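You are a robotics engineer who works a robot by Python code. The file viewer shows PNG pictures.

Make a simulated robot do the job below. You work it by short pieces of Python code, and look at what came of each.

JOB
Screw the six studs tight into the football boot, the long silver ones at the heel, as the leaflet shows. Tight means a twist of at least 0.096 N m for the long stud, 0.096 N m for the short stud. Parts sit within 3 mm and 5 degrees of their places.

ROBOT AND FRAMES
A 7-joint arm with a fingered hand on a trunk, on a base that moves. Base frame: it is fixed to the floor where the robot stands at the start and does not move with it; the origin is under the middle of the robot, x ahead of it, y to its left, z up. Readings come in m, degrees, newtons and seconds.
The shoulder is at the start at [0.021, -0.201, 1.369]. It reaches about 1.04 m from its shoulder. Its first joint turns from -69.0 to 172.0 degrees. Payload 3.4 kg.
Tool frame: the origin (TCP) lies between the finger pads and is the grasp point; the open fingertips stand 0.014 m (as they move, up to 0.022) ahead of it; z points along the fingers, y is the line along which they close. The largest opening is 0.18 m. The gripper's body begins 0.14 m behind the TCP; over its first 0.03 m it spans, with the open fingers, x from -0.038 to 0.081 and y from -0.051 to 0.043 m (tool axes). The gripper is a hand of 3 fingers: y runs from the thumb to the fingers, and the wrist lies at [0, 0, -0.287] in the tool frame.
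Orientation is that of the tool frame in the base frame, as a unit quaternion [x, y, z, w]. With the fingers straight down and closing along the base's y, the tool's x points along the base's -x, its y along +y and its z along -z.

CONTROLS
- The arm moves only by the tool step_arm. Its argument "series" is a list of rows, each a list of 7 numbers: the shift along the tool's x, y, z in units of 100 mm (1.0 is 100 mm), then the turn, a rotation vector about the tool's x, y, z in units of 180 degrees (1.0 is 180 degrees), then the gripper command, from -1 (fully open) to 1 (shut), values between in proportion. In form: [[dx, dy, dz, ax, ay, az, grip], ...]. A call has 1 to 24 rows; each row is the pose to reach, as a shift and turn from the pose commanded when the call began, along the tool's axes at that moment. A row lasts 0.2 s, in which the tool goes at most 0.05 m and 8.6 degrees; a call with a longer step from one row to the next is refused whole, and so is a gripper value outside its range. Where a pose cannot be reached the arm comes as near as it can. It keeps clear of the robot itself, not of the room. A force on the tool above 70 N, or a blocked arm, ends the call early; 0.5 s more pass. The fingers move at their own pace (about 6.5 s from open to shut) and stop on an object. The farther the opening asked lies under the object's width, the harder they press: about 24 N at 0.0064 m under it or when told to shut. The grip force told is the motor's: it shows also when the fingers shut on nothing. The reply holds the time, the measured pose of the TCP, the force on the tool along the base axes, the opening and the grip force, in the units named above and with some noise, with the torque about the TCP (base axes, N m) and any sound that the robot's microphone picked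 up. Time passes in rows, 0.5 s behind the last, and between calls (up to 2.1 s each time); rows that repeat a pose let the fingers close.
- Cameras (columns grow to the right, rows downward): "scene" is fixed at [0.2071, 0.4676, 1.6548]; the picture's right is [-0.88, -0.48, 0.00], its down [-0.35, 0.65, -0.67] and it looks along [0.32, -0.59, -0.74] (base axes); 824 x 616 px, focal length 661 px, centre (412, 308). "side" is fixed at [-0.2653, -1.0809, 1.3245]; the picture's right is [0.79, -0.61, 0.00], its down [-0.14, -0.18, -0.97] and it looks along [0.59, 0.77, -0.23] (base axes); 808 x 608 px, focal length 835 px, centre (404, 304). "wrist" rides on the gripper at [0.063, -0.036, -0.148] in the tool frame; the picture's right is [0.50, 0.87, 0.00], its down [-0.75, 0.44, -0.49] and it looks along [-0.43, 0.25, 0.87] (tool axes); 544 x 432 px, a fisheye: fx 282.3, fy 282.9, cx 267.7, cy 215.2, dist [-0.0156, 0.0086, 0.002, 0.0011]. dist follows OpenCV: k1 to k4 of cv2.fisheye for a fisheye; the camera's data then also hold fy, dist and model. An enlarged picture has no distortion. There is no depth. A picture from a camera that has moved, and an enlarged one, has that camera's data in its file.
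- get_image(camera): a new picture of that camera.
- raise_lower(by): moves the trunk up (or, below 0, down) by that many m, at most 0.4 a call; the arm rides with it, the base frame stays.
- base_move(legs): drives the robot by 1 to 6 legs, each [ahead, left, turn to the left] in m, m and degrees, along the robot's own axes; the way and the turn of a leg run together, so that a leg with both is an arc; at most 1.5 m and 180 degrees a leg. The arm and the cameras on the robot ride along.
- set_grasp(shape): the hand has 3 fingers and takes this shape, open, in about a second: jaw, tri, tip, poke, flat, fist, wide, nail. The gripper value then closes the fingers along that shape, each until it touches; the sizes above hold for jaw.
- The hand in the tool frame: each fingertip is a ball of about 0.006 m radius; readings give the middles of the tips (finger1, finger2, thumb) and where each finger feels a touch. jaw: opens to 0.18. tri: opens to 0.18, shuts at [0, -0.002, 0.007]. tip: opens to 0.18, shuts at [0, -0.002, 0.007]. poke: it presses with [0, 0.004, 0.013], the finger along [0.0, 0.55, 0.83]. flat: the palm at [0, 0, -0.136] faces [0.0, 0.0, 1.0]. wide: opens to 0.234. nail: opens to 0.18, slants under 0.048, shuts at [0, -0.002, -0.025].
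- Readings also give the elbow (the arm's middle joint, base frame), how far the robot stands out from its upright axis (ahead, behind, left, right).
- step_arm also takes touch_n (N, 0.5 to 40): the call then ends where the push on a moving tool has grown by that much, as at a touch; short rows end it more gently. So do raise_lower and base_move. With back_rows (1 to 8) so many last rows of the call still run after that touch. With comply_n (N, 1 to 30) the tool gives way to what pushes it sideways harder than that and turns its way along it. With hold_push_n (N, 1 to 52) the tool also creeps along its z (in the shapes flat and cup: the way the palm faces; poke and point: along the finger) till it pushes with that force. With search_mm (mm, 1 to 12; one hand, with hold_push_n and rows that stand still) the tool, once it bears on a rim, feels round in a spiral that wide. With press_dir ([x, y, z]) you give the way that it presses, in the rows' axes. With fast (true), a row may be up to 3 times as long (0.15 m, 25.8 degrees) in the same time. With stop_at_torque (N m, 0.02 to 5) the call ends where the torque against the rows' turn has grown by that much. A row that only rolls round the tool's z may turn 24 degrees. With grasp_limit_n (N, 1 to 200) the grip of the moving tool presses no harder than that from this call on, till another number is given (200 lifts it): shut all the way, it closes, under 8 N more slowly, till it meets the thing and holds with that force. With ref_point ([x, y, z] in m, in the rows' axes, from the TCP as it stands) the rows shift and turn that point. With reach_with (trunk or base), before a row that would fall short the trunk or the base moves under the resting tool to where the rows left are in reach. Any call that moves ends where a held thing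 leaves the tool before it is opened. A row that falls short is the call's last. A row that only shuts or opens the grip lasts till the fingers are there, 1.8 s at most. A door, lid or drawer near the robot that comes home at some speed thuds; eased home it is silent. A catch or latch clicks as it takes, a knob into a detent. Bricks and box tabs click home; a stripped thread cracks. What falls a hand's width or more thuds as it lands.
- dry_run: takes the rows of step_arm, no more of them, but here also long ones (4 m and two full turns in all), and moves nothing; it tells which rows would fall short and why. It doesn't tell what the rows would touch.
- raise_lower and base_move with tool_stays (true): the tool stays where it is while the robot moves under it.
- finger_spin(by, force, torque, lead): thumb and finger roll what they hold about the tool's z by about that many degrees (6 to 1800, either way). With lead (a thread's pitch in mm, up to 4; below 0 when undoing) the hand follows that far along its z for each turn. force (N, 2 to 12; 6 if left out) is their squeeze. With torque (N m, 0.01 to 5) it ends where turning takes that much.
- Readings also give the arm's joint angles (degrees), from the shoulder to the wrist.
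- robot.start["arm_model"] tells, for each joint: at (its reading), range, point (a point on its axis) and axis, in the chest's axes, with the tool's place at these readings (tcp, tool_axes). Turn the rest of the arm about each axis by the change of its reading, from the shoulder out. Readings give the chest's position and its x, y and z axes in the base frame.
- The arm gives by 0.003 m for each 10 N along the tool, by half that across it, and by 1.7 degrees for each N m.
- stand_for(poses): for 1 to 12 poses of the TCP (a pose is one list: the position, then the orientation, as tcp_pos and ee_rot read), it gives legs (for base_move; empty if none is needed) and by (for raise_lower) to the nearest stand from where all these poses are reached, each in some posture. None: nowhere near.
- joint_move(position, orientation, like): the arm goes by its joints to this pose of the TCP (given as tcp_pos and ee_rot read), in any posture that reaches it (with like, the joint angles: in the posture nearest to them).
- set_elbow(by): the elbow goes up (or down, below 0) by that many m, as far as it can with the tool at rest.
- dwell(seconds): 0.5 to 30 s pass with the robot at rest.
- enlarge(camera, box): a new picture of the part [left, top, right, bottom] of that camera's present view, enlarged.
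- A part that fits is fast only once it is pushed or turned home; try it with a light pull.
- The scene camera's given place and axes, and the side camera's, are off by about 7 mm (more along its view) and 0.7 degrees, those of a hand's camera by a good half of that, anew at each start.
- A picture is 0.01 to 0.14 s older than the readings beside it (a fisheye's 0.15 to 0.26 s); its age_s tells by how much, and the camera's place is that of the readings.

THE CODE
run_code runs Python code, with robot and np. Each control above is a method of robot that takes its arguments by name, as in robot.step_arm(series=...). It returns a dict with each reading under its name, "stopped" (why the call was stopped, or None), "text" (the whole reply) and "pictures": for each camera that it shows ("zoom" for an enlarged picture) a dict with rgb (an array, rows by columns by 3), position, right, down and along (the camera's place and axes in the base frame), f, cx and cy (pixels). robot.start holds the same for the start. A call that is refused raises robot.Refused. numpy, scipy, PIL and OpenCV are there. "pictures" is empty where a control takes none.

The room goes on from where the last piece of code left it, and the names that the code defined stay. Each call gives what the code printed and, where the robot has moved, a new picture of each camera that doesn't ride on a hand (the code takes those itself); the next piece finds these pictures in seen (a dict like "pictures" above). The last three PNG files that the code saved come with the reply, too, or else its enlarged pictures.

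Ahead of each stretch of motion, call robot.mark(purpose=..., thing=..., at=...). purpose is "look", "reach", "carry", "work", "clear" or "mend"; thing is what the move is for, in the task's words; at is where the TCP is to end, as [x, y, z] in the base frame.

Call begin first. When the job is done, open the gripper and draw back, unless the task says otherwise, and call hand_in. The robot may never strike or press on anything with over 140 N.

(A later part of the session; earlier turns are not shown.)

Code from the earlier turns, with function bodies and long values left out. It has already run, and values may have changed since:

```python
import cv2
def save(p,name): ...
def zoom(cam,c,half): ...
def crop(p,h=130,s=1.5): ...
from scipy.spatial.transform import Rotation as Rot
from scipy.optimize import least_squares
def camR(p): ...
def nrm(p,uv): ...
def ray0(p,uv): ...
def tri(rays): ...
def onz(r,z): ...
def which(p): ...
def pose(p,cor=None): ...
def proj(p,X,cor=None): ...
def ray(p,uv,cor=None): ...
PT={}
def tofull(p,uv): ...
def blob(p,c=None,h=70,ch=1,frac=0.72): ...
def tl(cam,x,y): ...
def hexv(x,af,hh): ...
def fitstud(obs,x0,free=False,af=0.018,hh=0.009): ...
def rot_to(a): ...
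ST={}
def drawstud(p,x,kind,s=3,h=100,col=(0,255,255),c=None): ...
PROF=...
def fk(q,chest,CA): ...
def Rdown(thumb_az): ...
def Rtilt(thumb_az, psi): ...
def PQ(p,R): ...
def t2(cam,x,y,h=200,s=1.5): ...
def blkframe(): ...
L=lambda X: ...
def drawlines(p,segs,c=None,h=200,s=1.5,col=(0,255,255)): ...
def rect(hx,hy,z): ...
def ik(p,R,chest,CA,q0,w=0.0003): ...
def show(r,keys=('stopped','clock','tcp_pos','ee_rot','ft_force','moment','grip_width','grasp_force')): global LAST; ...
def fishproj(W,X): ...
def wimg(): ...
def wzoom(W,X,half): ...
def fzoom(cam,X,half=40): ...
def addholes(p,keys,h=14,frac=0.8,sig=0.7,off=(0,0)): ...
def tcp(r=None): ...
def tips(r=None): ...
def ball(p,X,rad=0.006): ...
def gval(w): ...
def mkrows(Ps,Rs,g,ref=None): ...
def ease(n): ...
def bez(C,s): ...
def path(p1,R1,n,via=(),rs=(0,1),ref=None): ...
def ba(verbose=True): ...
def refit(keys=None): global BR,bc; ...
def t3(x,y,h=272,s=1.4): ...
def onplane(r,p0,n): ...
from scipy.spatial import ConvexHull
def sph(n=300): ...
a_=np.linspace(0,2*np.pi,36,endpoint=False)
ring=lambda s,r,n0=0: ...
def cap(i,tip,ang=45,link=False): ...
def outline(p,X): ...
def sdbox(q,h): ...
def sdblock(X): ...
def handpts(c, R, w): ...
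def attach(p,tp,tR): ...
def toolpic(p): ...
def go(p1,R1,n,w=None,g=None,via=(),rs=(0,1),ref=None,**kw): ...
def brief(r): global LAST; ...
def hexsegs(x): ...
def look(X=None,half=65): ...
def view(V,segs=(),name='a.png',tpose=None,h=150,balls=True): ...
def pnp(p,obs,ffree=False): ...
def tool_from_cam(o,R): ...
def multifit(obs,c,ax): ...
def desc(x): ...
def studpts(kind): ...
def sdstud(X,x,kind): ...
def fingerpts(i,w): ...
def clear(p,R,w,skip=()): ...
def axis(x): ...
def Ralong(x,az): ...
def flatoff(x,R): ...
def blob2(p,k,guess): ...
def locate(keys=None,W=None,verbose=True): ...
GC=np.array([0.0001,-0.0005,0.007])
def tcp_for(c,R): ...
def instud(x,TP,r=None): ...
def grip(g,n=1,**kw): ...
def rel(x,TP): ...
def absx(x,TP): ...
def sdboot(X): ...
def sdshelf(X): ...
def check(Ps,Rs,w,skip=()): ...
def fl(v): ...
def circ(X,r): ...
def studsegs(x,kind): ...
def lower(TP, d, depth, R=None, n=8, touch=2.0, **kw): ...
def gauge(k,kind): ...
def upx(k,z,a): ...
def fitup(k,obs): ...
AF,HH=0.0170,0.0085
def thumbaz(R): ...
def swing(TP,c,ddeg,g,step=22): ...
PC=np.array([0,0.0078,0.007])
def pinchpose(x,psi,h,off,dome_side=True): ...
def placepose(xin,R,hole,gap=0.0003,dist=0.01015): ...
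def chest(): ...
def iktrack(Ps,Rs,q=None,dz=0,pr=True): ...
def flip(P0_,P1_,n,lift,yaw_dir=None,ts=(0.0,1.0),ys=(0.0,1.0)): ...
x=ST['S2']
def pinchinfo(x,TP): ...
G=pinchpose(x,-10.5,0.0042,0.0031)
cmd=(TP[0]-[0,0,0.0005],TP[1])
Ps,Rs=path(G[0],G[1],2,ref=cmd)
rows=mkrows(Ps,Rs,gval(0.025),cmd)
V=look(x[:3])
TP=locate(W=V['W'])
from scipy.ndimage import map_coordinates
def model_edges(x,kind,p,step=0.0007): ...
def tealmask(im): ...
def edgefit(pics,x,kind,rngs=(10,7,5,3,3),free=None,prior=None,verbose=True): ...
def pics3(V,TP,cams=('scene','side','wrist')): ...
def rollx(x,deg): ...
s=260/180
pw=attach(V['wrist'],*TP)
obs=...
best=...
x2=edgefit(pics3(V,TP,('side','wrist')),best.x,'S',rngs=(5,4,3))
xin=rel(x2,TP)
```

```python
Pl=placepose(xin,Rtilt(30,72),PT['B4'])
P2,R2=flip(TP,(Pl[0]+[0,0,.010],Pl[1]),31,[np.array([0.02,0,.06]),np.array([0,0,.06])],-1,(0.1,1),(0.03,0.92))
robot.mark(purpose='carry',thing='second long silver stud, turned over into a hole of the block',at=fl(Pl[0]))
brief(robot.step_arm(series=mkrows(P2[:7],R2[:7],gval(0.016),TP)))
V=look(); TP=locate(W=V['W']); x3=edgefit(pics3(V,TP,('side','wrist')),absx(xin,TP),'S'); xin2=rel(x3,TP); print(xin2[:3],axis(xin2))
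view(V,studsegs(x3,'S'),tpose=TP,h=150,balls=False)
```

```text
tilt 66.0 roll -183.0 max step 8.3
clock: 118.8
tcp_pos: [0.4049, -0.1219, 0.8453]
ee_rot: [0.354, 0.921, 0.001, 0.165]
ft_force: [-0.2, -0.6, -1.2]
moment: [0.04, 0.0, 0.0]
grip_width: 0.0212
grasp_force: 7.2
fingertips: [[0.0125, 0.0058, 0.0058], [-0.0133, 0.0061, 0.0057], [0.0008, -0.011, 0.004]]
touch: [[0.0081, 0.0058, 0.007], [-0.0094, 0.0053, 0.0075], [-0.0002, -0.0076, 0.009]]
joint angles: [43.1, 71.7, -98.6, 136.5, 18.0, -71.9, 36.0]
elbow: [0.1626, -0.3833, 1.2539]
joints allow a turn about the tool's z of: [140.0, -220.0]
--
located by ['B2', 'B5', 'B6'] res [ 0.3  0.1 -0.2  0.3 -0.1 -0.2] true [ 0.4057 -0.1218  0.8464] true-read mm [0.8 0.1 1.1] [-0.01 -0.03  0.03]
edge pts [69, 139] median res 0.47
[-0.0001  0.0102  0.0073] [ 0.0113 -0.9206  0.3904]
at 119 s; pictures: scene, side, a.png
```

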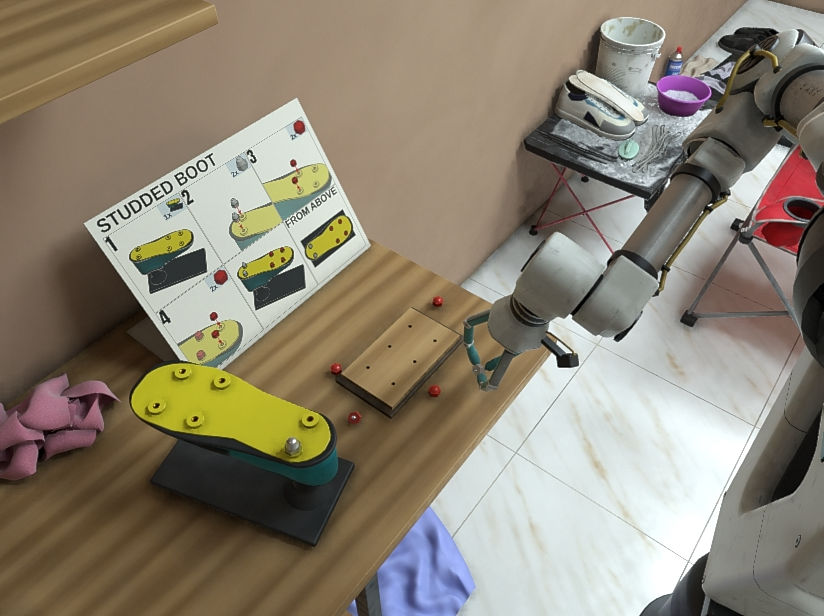

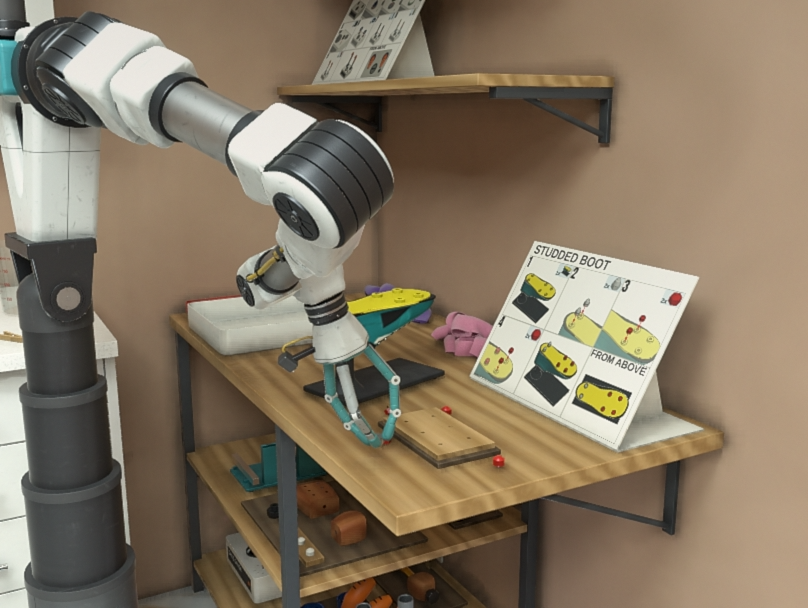

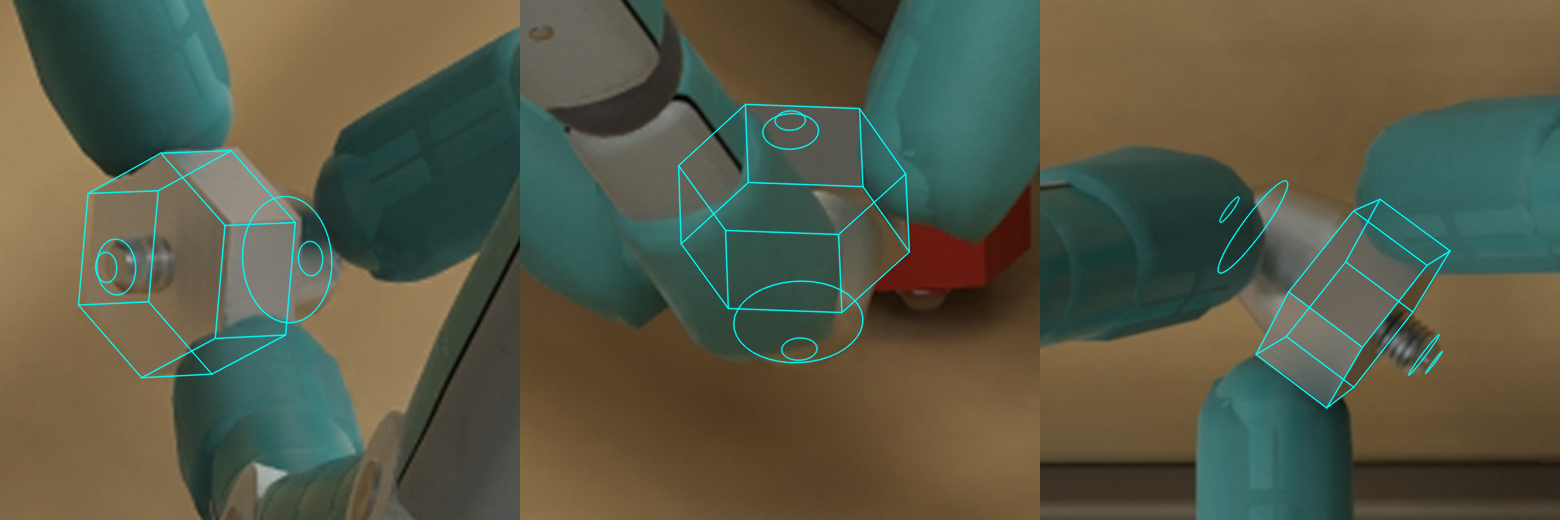

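```python
def phi(xin): a=axis(xin); return np.degrees(np.arctan2(-a[1],-a[2]))
x3=edgefit(pics3(V,TP),x3,'S',rngs=(8,6,4,3)); xin2=rel(x3,TP); print(xin2[:3],axis(xin2),phi(xin2))
Vb=look(); TPb=locate(W=Vb['W']); x4=edgefit(pics3(Vb,TPb),x3,'S',rngs=(8,6,4,3)); xin3=rel(x4,TPb); print(xin3[:3],axis(xin3),phi(xin3)); instud(x4,TPb)
view(Vb,studsegs(x4,'S'),tpose=TPb,h=150,balls=False)
```

```text
edge pts [156, 70, 140] median res 0.77
[-0.      0.0097  0.007 ] [ 0.0019 -0.9214  0.3885] 112.86256113171859
located by ['B2', 'B5', 'B6'] res [ 0.3  0.1 -0.2  0.2 -0.1 -0.2] true [ 0.4057 -0.1218  0.8464] true-read mm [0.8 0.1 1.1] [-0.01 -0.03  0.03]
edge pts [159, 69, 140] median res 0.83
[-0.      0.0097  0.007 ] [ 0.0018 -0.9213  0.3889] 112.88653639761694
tips in stud frame: r [12.8 13.5 10.9] ang [-17.   7.  30.] h [ 3.1  2.8 17.9] centre [ 5.4 -0.4  7.9] over table [36.8 44.7 40. ]
at 119 s; pictures: a.png
```

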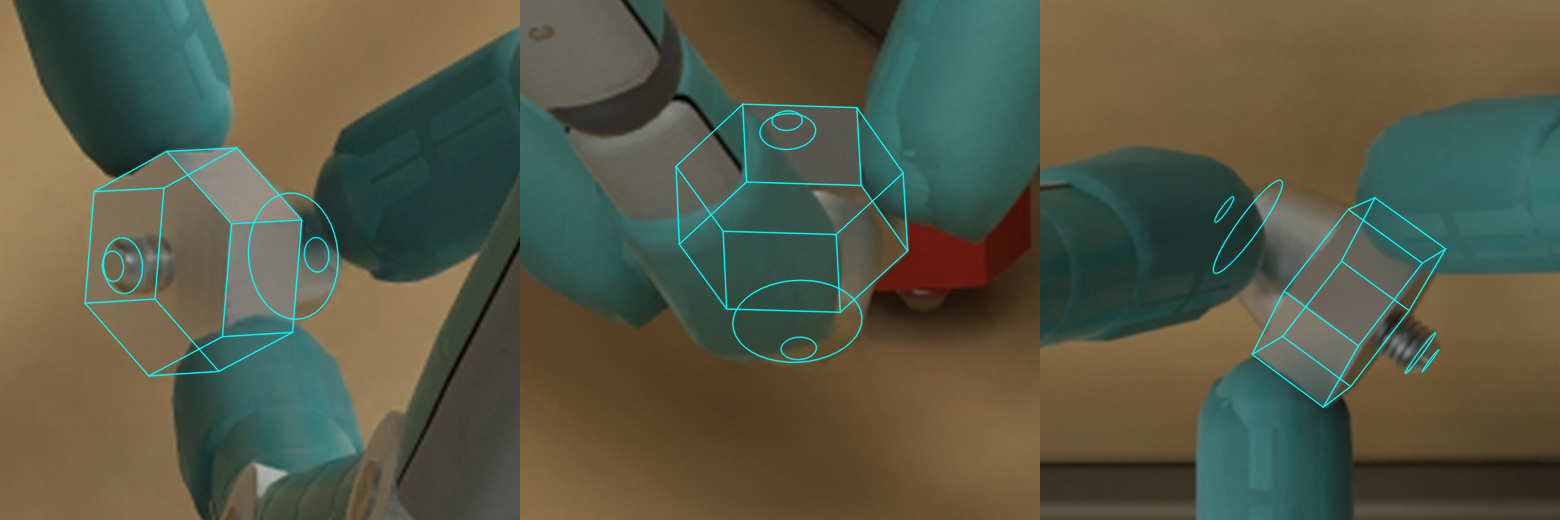

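```python
xin=xin3; TP=TPb
Pl2=placepose(xin,Rtilt(30,72),PT['B4']); dl=Pl2[0]-Pl[0]; d0=TP[0]-P2[6]
Pn=[p+d0*(1-(i+1)/24)+dl*(i+1)/24 for i,p in enumerate(P2[7:])]
rows=mkrows(Pn,R2[7:],gval(0.016),(TP[0],R2[6]))
d=robot.dry_run(series=rows)['text']; print(d); assert d.startswith('every row')
brief(robot.step_arm(series=rows,grasp_limit_n=4))
V=look(); TP=locate(W=V['W']); print('err',(TP[0]-Pn[-1])*1000)
view(V,studsegs(absx(xin,TP),'S')+[circ(PT['B4'],0.0032)],tpose=TP,h=180,balls=False); save(V['W'],'b.png')
```

```text
every row is in reach
fingertips at the last pose, as now bent (base frame): [[0.513, -0.164, 0.84], [0.5, -0.142, 0.84], [0.51, -0.151, 0.857]]
clock: 124.6
tcp_pos: [0.5038, -0.1542, 0.8466]
ee_rot: [0.698, -0.409, 0.296, -0.507]
ft_force: [0.3, 0.0, -0.6]
moment: [0.0, -0.03, -0.01]
grip_width: 0.0208
grasp_force: 3.8
fingertips: [[0.0139, 0.0068, 0.0062], [-0.0142, 0.0054, 0.0078], [0.0004, -0.013, 0.0067]]
touch: [[0.0099, 0.0063, 0.007], [-0.009, 0.0059, 0.007], -]
joint angles: [39.5, 73.8, -103.5, 87.4, -112.9, -43.4, 0.5]
elbow: [0.1419, -0.3896, 1.2576]
joints allow a turn about the tool's z of: [170.0, -180.0]
--
located by [] res [] true [ 0.5038 -0.1542  0.8466] true-read mm [0. 0. 0.] [0. 0. 0.]
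err [-0.1236 -0.1922 -0.4835]
at 125 s; pictures: scene, side, a.png, b.png
```

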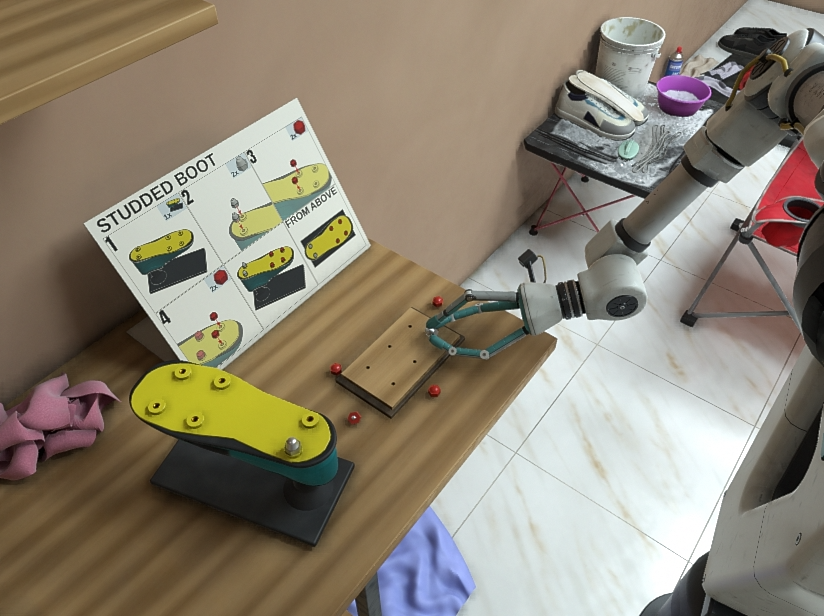

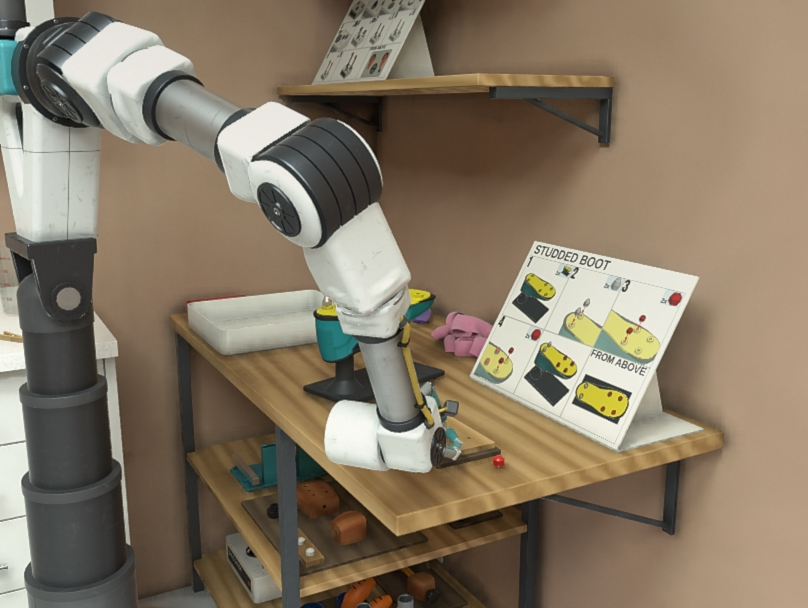

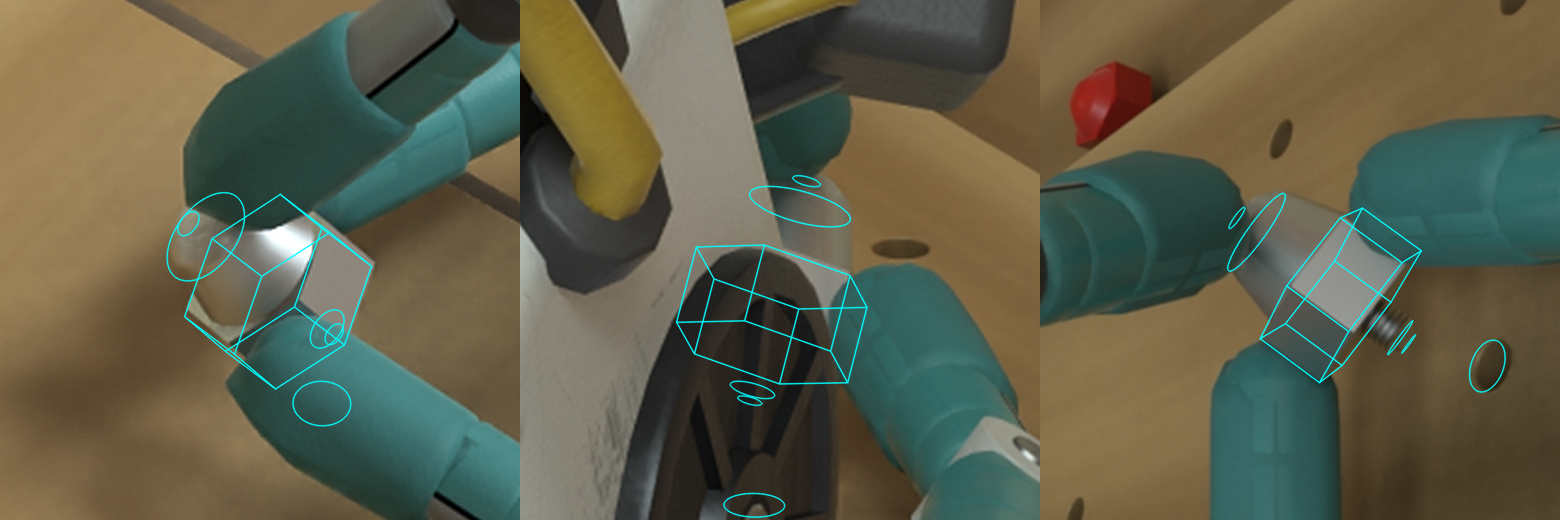

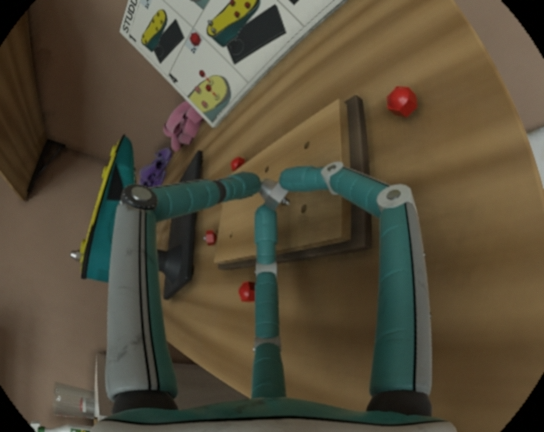

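```python
def blob2(p,k,guess):
    X=PT[k]; u=proj(guess,X); o,Rg=pose(guess); rad=(0.0032 if k[0]=='B' else 0.0046)
    ring_=proj(guess,X+rad*np.c_[np.cos(a_),np.sin(a_),0*a_]); e=np.sort(cv2.fitEllipse(ring_.astype(np.float32))[1]); h=int(e[1]*1.0)+3
    H,W=p['rgb'].shape[:2]
    if ((X-o)@Rg)[2]<0.02 or not(h<u[0]<W-h and h<u[1]<H-h): return None
    best=(0.13,None)
    for fr in (0.6,0.68,0.75,0.82):
        try: uv,ax=blob(p,u,h=h,frac=fr)
        except Exception: continue
        er=np.abs(np.sort(ax)/e-1).max()
        if er<best[0]: best=(er,uv)
    return best[1]
TP=locate(W=V['W'])
x4=edgefit(pics3(V,TP,('scene','wrist')),absx(xin,TP),'S',rngs=(8,6,4,3)); xin=rel(x4,TP); print(xin[:3],axis(xin),phi(xin)); instud(x4,TP); desc(x4)
view(V,studsegs(x4,'S')+[circ(PT['B4'],0.0032)],tpose=TP,h=180,balls=False)
def fingerclear(P,ftips): return [sdblock(cap(i,np.array(ftips[i]),link=True)@P[1].T+P[0]).min().round(1).item() for i in (0,1)]
ftn=[[0.0138,0.0063,0.007],[-0.0138,0.0060,0.007]]; fto=[[0.016,0.0093,0.007],[-0.016,0.0093,0.007]]
for psi in (70,72,74,76):
    Pl=placepose(xin,Rtilt(30,psi),PT['B4']); desc(absx(xin,Pl)); print(psi,fingerclear(Pl,ftn),fingerclear(Pl,fto))
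```

```text
located by ['B1', 'B2', 'B4', 'B6'] res [ 0.  -0.1 -0.2  0.5  0.1 -0.5 -0.   0.3] true [ 0.5037 -0.1538  0.8473] true-read mm [-0.1  0.4  0.7] [-0.  -0.   0.2]
edge pts [94, 147] median res 0.38
[0.0003 0.0097 0.0068] [ 0.0186 -0.9379  0.3465] 110.27873089684611
tips in stud frame: r [13.7 14.6  8. ] ang [-11.  -3.  23.] h [ 2.7  4.1 21.2] centre [ 3.3 -0.7  9.3] over table [37.9 38.8 56.6]
base [ 0.5069 -0.1523  0.836 ] axis [0.5494 0.2884 0.7842] tilt 38.4 az 27.7 vertex z [ 6.1  2.4 -3.6 -6.1 -2.4  3.6] vaz 35.9
base [ 0.507  -0.1522  0.8256] axis [0.5691 0.3071 0.7628] tilt 40.3 az 28.3 vertex z [ 6.3  2.6 -3.7 -6.3 -2.6  3.7] vaz 36.4
70 [0.1, 0.4] [-2.7, -2.7]
base [ 0.5069 -0.1523  0.8253] axis [0.5457 0.2936 0.7849] tilt 38.3 az 28.3 vertex z [ 6.   2.4 -3.6 -6.  -2.4  3.6] vaz 36.3
72 [-0.4, 0.1] [-3.1, -3.0]
base [ 0.5067 -0.1524  0.8251] axis [0.5217 0.2797 0.806 ] tilt 36.3 az 28.2 vertex z [ 5.8  2.3 -3.4 -5.8 -2.3  3.4] vaz 36.1
74 [-1.2, -0.6] [-3.9, -3.6]
base [ 0.5065 -0.1525  0.8248] axis [0.497  0.2654 0.8262] tilt 34.3 az 28.1 vertex z [ 5.5  2.2 -3.3 -5.5 -2.2  3.3] vaz 36.0
76 [-1.8, -1.3] [-4.7, -4.1]
at 125 s; pictures: a.png
```

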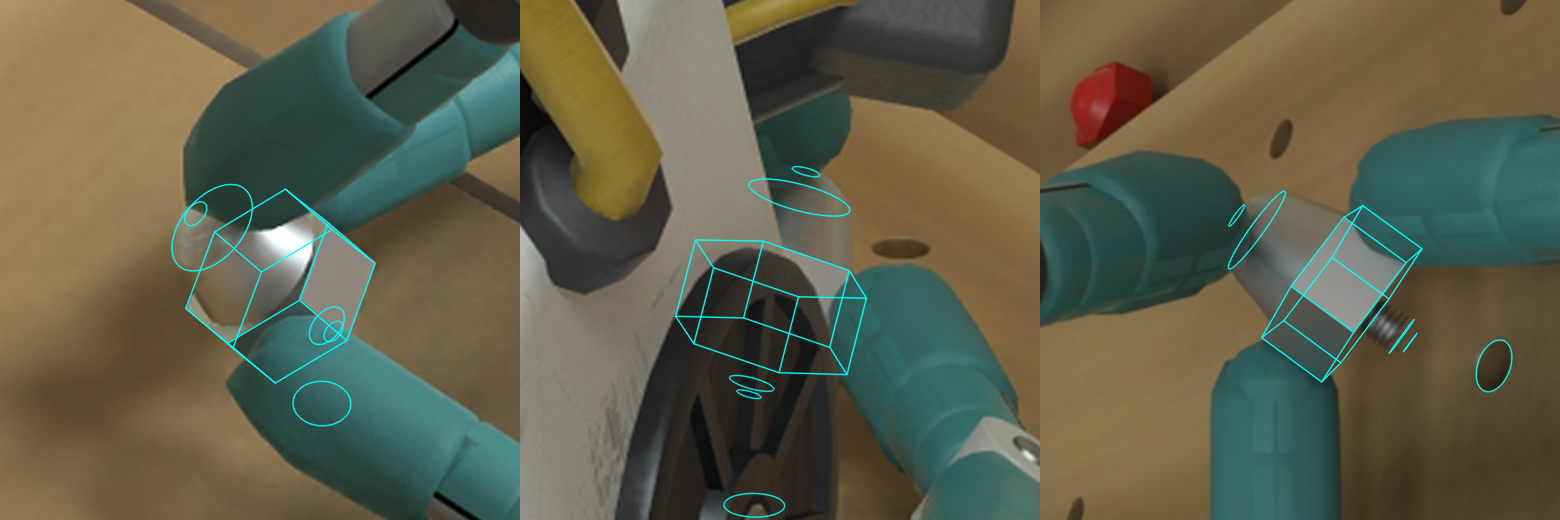

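```python
Pl=placepose(xin,TP[1],PT['B4'],gap=0.0010,dist=0.0103)
go(Pl[0],Pl[1],7,w=0.016,ref=TP,touch_n=3)
V=look(); TP=locate(W=V['W']); print('err',(TP[0]-Pl[0])*1000)
x4=edgefit(pics3(V,TP,('scene','wrist')),absx(xin,TP),'S',rngs=(6,4,3)); xin=rel(x4,TP); desc(x4)
print('to go',(placepose(xin,TP[1],PT['B4'],gap=0.0010,dist=0.0103)[0]-TP[0])*1000)
view(V,studsegs(x4,'S')+[circ(PT['B4'],0.0032)],tpose=TP,h=150,balls=False)
```

```text
clock: 126.4
tcp_pos: [0.5044, -0.1544, 0.8375]
ee_rot: [0.698, -0.409, 0.296, -0.507]
ft_force: [0.2, -0.8, 0.2]
moment: [-0.04, 0.01, 0.02]
grip_width: 0.0208
grasp_force: 4.5
fingertips: [[0.0139, 0.0068, 0.0062], [-0.0142, 0.0054, 0.0078], [0.0004, -0.013, 0.0067]]
touch: [[0.0103, 0.0065, 0.0069], [-0.0091, 0.0066, 0.0073], -]
joint angles: [38.8, 72.6, -103.4, 85.6, -113.1, -44.1, 0.9]
elbow: [0.1442, -0.3874, 1.2506]
joints allow a turn about the tool's z of: [170.0, -180.0]
--
located by ['B1', 'B2', 'B5', 'B6'] res [ 0.1 -0.3 -0.6  0.7  0.5 -0.6 -0.2  0.4] true [ 0.5044 -0.1542  0.8382] true-read mm [0.  0.2 0.7] [ 0.01 -0.03  0.13]
err [ 0.5634 -0.4715  0.8474]
edge pts [92, 156] median res 0.37
base [ 0.5077 -0.1524  0.827 ] axis [0.5409 0.2651 0.7982] tilt 37.0 az 26.1 vertex z [ 5.9  2.2 -3.6 -5.9 -2.2  3.6] vaz 36.1
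to go [-0.8587  0.1573 -1.1046]
at 126 s; pictures: scene, side, a.png
```

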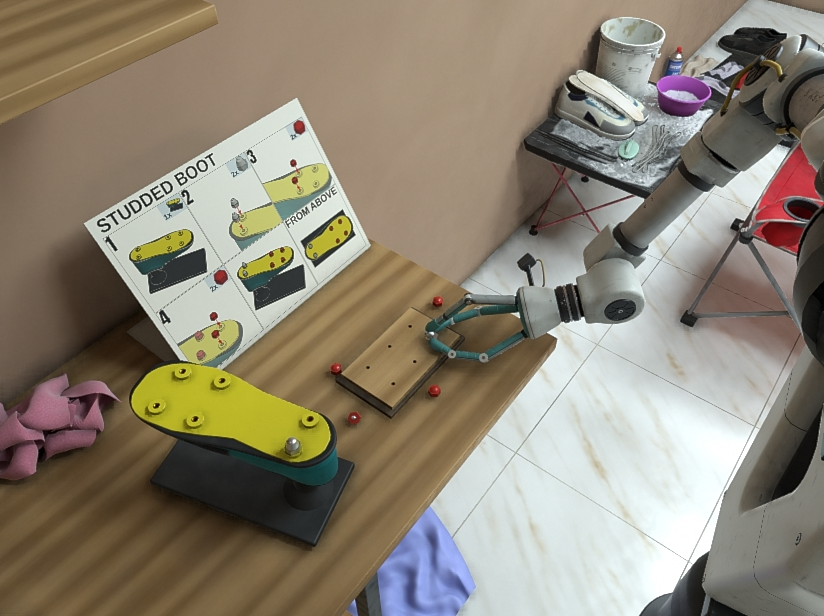

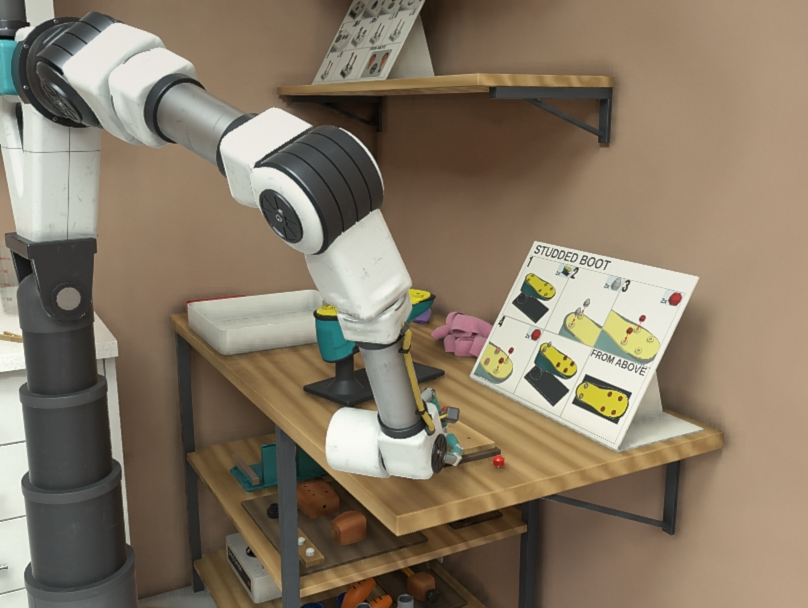

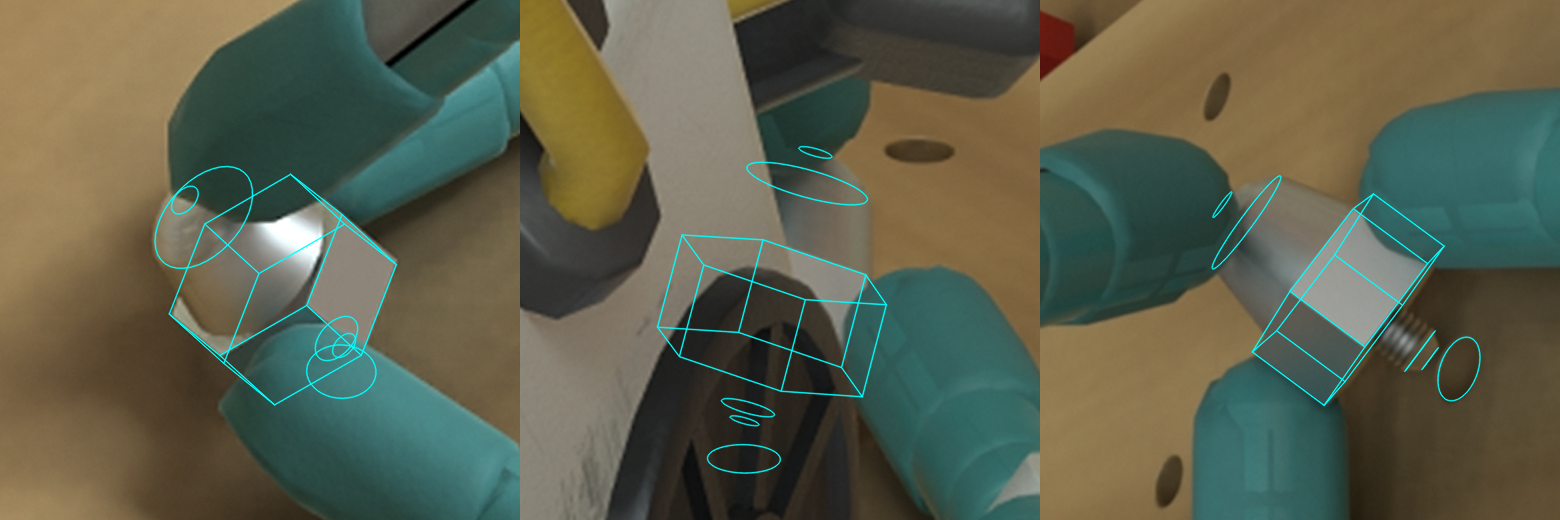

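```python
Ps,Rs=path(TP[0]+[-0.0006,0.0003,-0.0011],TP[1],2,ref=TP); rows=mkrows(Ps,Rs,gval(0.016),TP); rows.append(rows[-1][:6]+[gval(0.025)])
brief(robot.step_arm(series=rows))
V=look(PT['B4']+[0,0,0.008]); TP=locate(W=V['W'])
view(V,[circ(PT['B4'],0.0032)]+gauge('B4','S'),tpose=TP,h=150,balls=False)
```

```text
clock: 127.6
tcp_pos: [0.5032, -0.1546, 0.8359]
ee_rot: [0.698, -0.409, 0.296, -0.507]
ft_force: [-0.8, 0.0, 0.8]
moment: [0.0, -0.02, 0.02]
grip_width: 0.0226
grasp_force: 0.1
fingertips: [[0.0156, 0.0087, 0.0072], [-0.0156, 0.0095, 0.0069], [-0.0004, -0.0179, 0.0088]]
touch: [[0.0309, 0.0222, -0.0077], [-0.0232, 0.0183, 0.006], -]
joint angles: [38.7, 72.5, -103.5, 85.4, -113.1, -44.3, 0.9]
elbow: [0.1442, -0.3874, 1.2506]
joints allow a turn about the tool's z of: [170.0, -180.0]
--
located by ['B1', 'B2', 'B5', 'B6'] res [ 0.1 -0.4 -0.5  0.7  0.4 -0.5 -0.2  0.4] true [ 0.5036 -0.1547  0.8373] true-read mm [ 0.4 -0.1  1.4] [ 0.   -0.04  0.12]
at 128 s; pictures: scene, side, a.png
```

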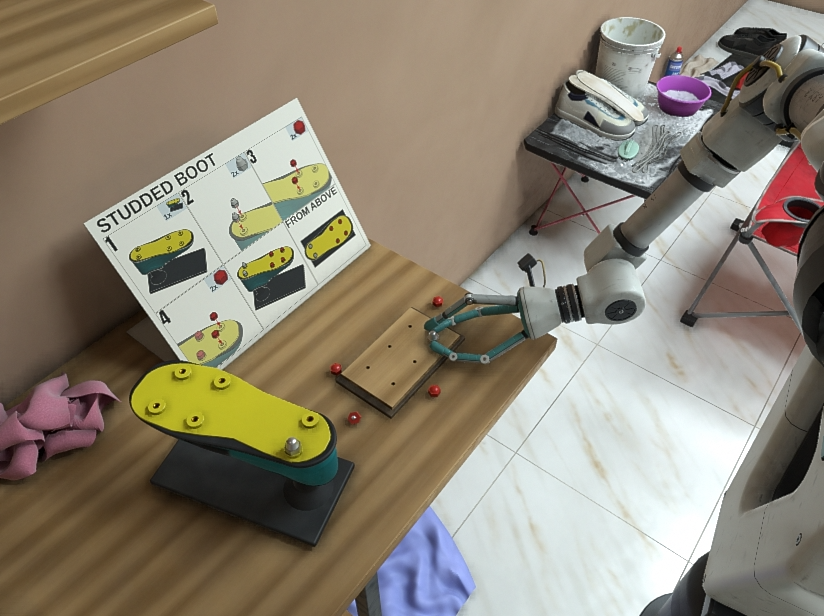

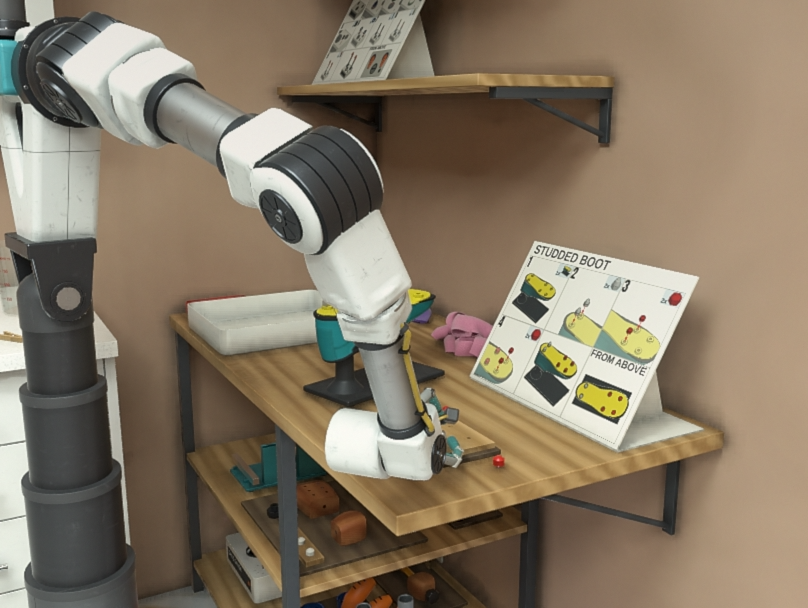

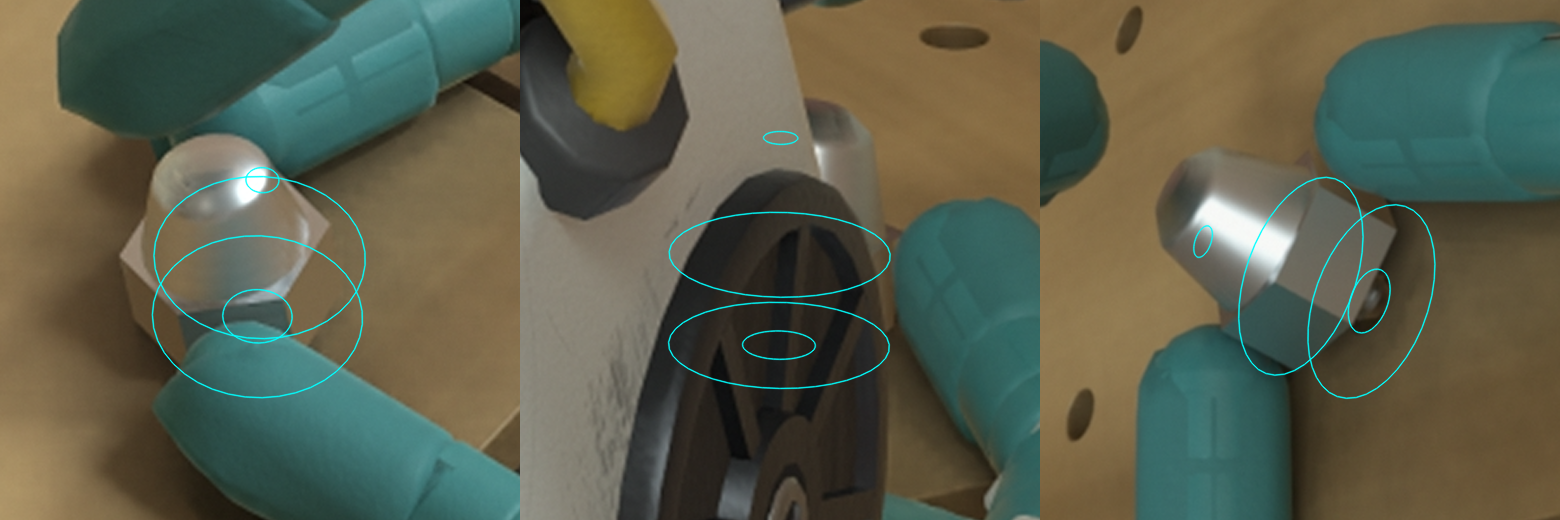

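```python
s=260/150; pw=attach(V['wrist'],*TP)
obs=[(V['scene'],1,t2('scene',*u,150,s)) for u in ((120,256),(179,314),(285,299),(330,226))]+[(pw,1,t3(u[0]-1040,u[1],150,s)) for u in ((1273,281),(1323,188),(1221,328),(1306,149))]+[(pw,0,t3(u[0]-1040,u[1],150,s)) for u in ((1346,322),(1395,229),(1290,367))]
x=multifit(obs,PT['B4']+[0.003,0.001,0.008],(0.3,0.1,1))
V=look(PT['B4']+[0,0,0.008]); TP=locate(W=V['W'])
x=edgefit(pics3(V,TP,('scene','wrist')),x,'S',rngs=(5,4,3)); desc(x); print((x[:3]-PT['B4'])*1000); ST['S2']=x
view(V,studsegs(x,'S'),tpose=TP,h=150,balls=False)
for az in range(-90,50,10):
    R=Ralong(x,az); print(az,round(flatoff(x,R)),[clear(tcp_for(x[:3]+axis(x)*h,R),R,0.024)['block'] for h in (0.007,0.008)])
```

```text
rms 3.2
located by ['B1', 'B2', 'B5', 'B6'] res [ 0.1 -0.5 -0.5  0.7  0.4 -0.5 -0.2  0.3] true [ 0.5036 -0.1548  0.8373] true-read mm [ 0.4 -0.2  1.4] [ 0.   -0.04  0.12]
edge pts [115, 176] median res 0.61
base [ 0.5063 -0.153   0.822 ] axis [0.2688 0.1086 0.9571] tilt 16.9 az 22.0 vertex z [-2.8 -0.9  1.9  2.8  0.9 -1.9] vaz 34.2
[1.4393 0.6881 3.0335]
-90 26 [-4.2, -3.3]
-80 -24 [-4.2, -3.2]
-70 -14 [-3.9, -3.0]
-60 -4 [-3.5, -2.6]
-50 6 [-3.0, -2.0]
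-40 16 [-2.3, -1.3]
-30 26 [-2.7, -1.7]
-20 -24 [-3.3, -2.3]
-10 -14 [-3.7, -2.7]
0 -4 [-3.9, -3.0]
10 6 [-4.0, -3.1]
20 16 [-3.9, -3.0]
30 26 [-4.0, -3.0]
40 -24 [-4.0, -3.0]
at 128 s; pictures: a.png
```

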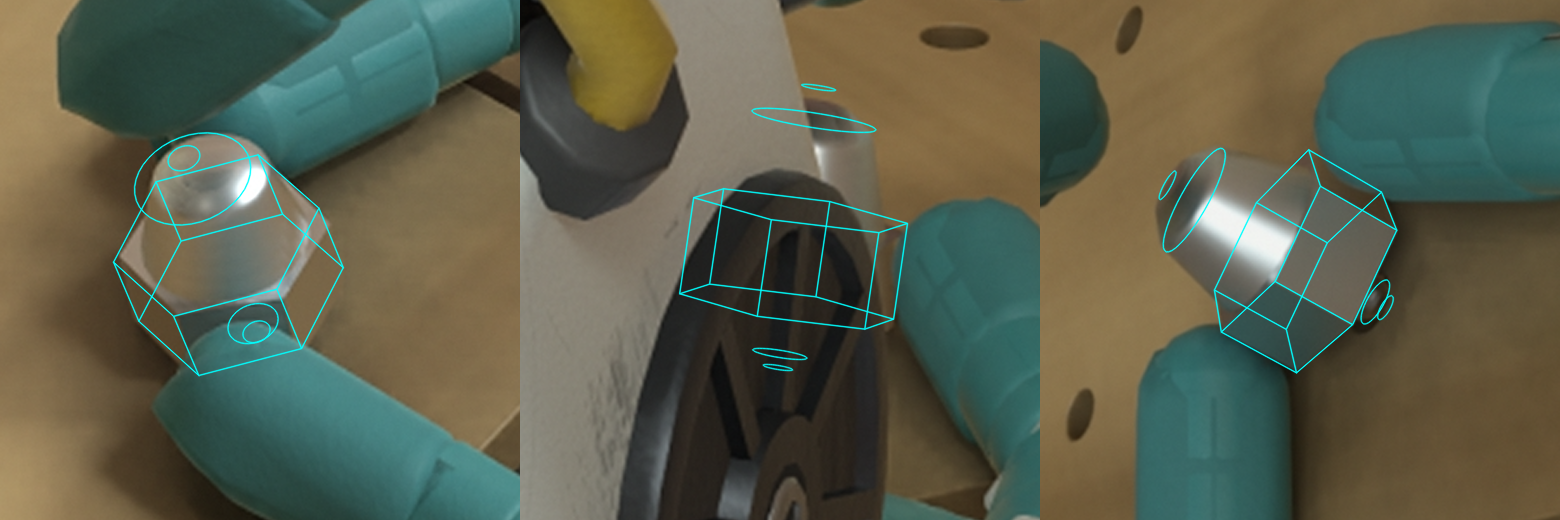

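```python
R=Ralong(x,-45); tgt=tcp_for(x[:3]+axis(x)*0.019,R)
P2,R2=flip(TP,(tgt,R),19,[np.array([0,0,.016]),axis(x)*0.010],None,(0.03,1),(0.15,1))
check(P2,R2,0.025); iktrack(P2[::3],R2[::3])
rows=mkrows(P2,R2,gval(0.025),TP); d=robot.dry_run(series=rows)['text']; print(d)
```

```text
tilt 89.0 roll 76.0 max step 7.9
  table min 12.4 [12, 15, 19, 21, 22, 23, 24, 26, 27, 28, 30, 31, 32, 34, 33, 31, 29, 27, 27]
  block min -2.0 [-2, -1, 2, 3, 4, 5, 6, 8, 9, 10, 12, 13, 14, 16, 15, 13, 11, 9, 9]
  S2 min 0.1 [1, 1, 1, 1, 1, 0, 0, 0, 1, 1, 2, 2, 2, 3, 4, 5, 6, 6, 6]
  boot min 187.1 
  shelf min 227.0 
[  39.   72. -104.   84. -114.  -44.    2.] 0.0 elb [ 0.15 -0.39  1.25] wr [ 0.27 -0.29  0.93] d 0.552
[  46.   78. -103.   94. -115.  -25.    5.] 0.0 elb [ 0.14 -0.4   1.29] wr [ 0.29 -0.28  0.99] d 0.511
[  77.   79. -126.  101. -109.   -1.   20.] 0.005 elb [ 0.16 -0.4   1.33] wr [ 0.34 -0.25  1.06] d 0.472
[  84.   74. -124.  101. -100.   24.   32.] 0.0 elb [ 0.19 -0.39  1.34] wr [ 0.4  -0.22  1.11] d 0.47
[  88.   64. -124.   95.  -92.   44.   50.] 0.0 elb [ 0.25 -0.36  1.34] wr [ 0.48 -0.18  1.14] d 0.5
[  88.   52. -125.   83.  -84.   61.   64.] 0.0 elb [ 0.32 -0.31  1.34] wr [ 0.55 -0.14  1.13] d 0.555
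[  87.   45. -126.   74.  -79.   69.   71.] 0.0 elb [ 0.35 -0.28  1.33] wr [ 0.59 -0.12  1.12] d 0.591
every row is in reach
fingertips at the last pose, as now bent (base frame): [[0.494, -0.155, 0.845], [0.515, -0.133, 0.836], [0.523, -0.164, 0.836]]
at 128 s; pictures: scene, side
```

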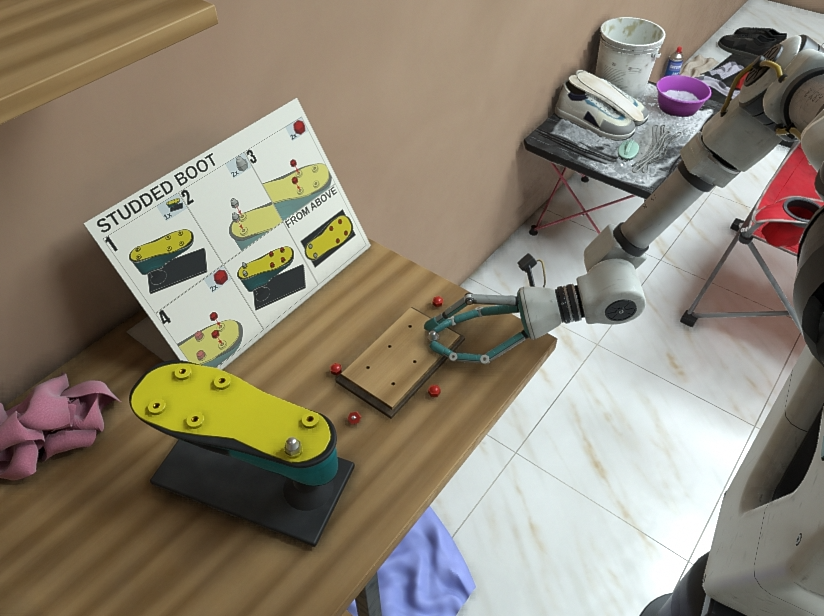

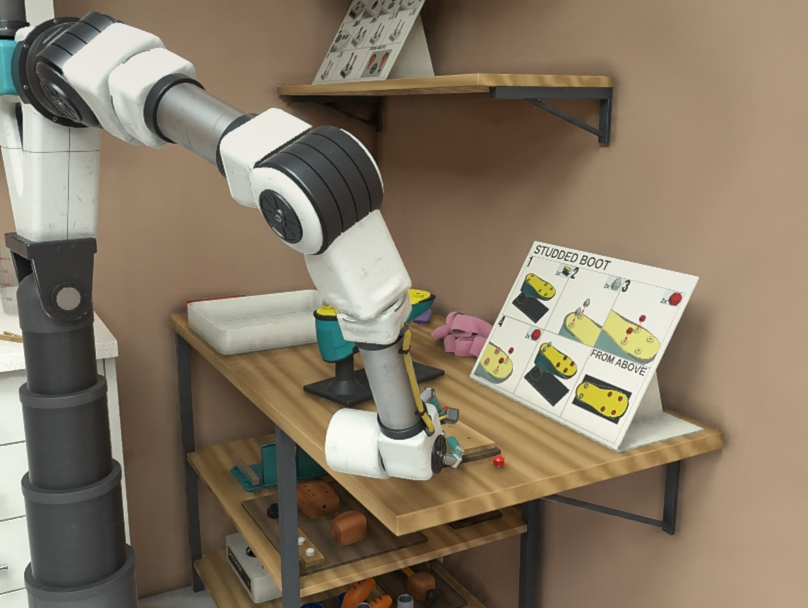

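```python
def trap(s,a=0.2):
    s=float(np.clip(s,0,1)); return (s*s/(2*a) if s<a else (1-a)-(1-s)**2/(2*a) if s>1-a else s-a/2)/(1-a)
def rbez(Rl,s):
    Rl=[Rot.from_matrix(r) for r in Rl]
    while len(Rl)>1: Rl=[a*Rot.from_rotvec((a.inv()*b).as_rotvec()*s) for a,b in zip(Rl[:-1],Rl[1:])]
    return Rl[0].as_matrix()
def path2(ref,P1,n,via=(),rvia=(),rs=(0,1),pt=np.zeros(3),a=0.2):
    C=[ref[0]+ref[1]@pt]+list(via)+[P1[0]+P1[1]@pt]; t=np.arange(1,n+1)/n
    Rs=[rbez([ref[1]]+list(rvia)+[P1[1]],trap((s-rs[0])/(rs[1]-rs[0]),a)) for s in t]
    Ps=[bez(C,trap(s,0.12))-R@pt for s,R in zip(t,Rs)]
    print('max step',max(np.degrees(Rot.from_matrix(a.T@b).magnitude()) for a,b in zip([ref[1]]+Rs[:-1],Rs)).round(1),max(np.linalg.norm(a-b) for a,b in zip([ref[0]]+Ps[:-1],Ps)).round(3))
    return Ps,Rs
c0=TP[0]+TP[1]@GC; tgt=tcp_for(x[:3]+axis(x)*0.021,R)
P2,R2=path2(TP,(tgt,R),24,[c0+[-0.004,-0.002,0.05],x[:3]+axis(x)*0.04],[Rtilt(-28,42)],(0.08,1),GC)
check(P2,R2,0.025); iktrack(P2[1::2],R2[1::2])
rows=mkrows(P2,R2,gval(0.025),TP); d=robot.dry_run(series=rows)['text']; print(d)
```

```text
max step 6.9 0.005
  table min 13.0 [13, 16, 22, 27, 32, 36, 40, 42, 44, 46, 47, 47, 47, 46, 46, 44, 42, 40, 38, 36, 33, 30, 29, 29]
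  block min -1.3 [-1, 2, 7, 12, 16, 20, 22, 24, 26, 28, 29, 29, 29, 28, 28, 26, 24, 22, 20, 18, 15, 12, 11, 11]
  S2 min 1.1 [1, 1, 2, 4, 6, 8, 10, 11, 12, 12, 13, 13, 13, 12, 12, 11, 10, 10, 10, 9, 9, 8, 7, 7]
  boot min 172.0 
  shelf min 221.4 
[  39.   73. -104.   85. -114.  -44.    2.] 0.0 elb [ 0.15 -0.39  1.25] wr [ 0.27 -0.29  0.93] d 0.549
[  39.   75. -103.   90. -108.  -42.   -2.] 0.0 elb [ 0.14 -0.39  1.26] wr [ 0.26 -0.28  0.95] d 0.527
[  37.   77. -102.   98.  -89.  -38.  -17.] 0.0 elb [ 0.13 -0.4   1.27] wr [ 0.26 -0.24  0.98] d 0.484
[  38.   77. -104.  109.  -58.  -41.  -40.] 0.001 elb [ 0.12 -0.4   1.27] wr [ 0.26 -0.19  1.02] d 0.435
[  42.   76. -106.  119.  -31.  -50.  -57.] 0.001 elb [ 0.14 -0.39  1.27] wr [ 0.29 -0.15  1.05] d 0.404
[  47.   72. -106.  125.   -9.  -61.  -66.] 0.0 elb [ 0.16 -0.39  1.26] wr [ 0.32 -0.11  1.09] d 0.394
[  52.   68. -103.  127.   12.  -69.  -71.] 0.0 elb [ 0.19 -0.38  1.26] wr [ 0.37 -0.09  1.11] d 0.406
[ 57.  64. -99. 125.  32. -76. -73.] 0.0 elb [ 0.22 -0.36  1.26] wr [ 0.42 -0.08  1.13] d 0.437
[ 61.  60. -96. 118.  50. -80. -76.] 0.0 elb [ 0.25 -0.35  1.26] wr [ 0.48 -0.09  1.14] d 0.482
[ 63.  56. -92. 109.  66. -83. -81.] 0.0 elb [ 0.28 -0.33  1.26] wr [ 0.54 -0.1   1.14] d 0.536
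[ 64.  52. -90. 100.  75. -86. -85.] 0.0 elb [ 0.3  -0.31  1.25] wr [ 0.58 -0.11  1.13] d 0.577
[ 64.  51. -90.  97.  78. -87. -87.] 0.0 elb [ 0.3  -0.31  1.25] wr [ 0.59 -0.12  1.12] d 0.591
every row is in reach
fingertips at the last pose, as now bent (base frame): [[0.494, -0.155, 0.846], [0.515, -0.133, 0.838], [0.524, -0.164, 0.838]]
at 128 s; pictures: scene, side
```

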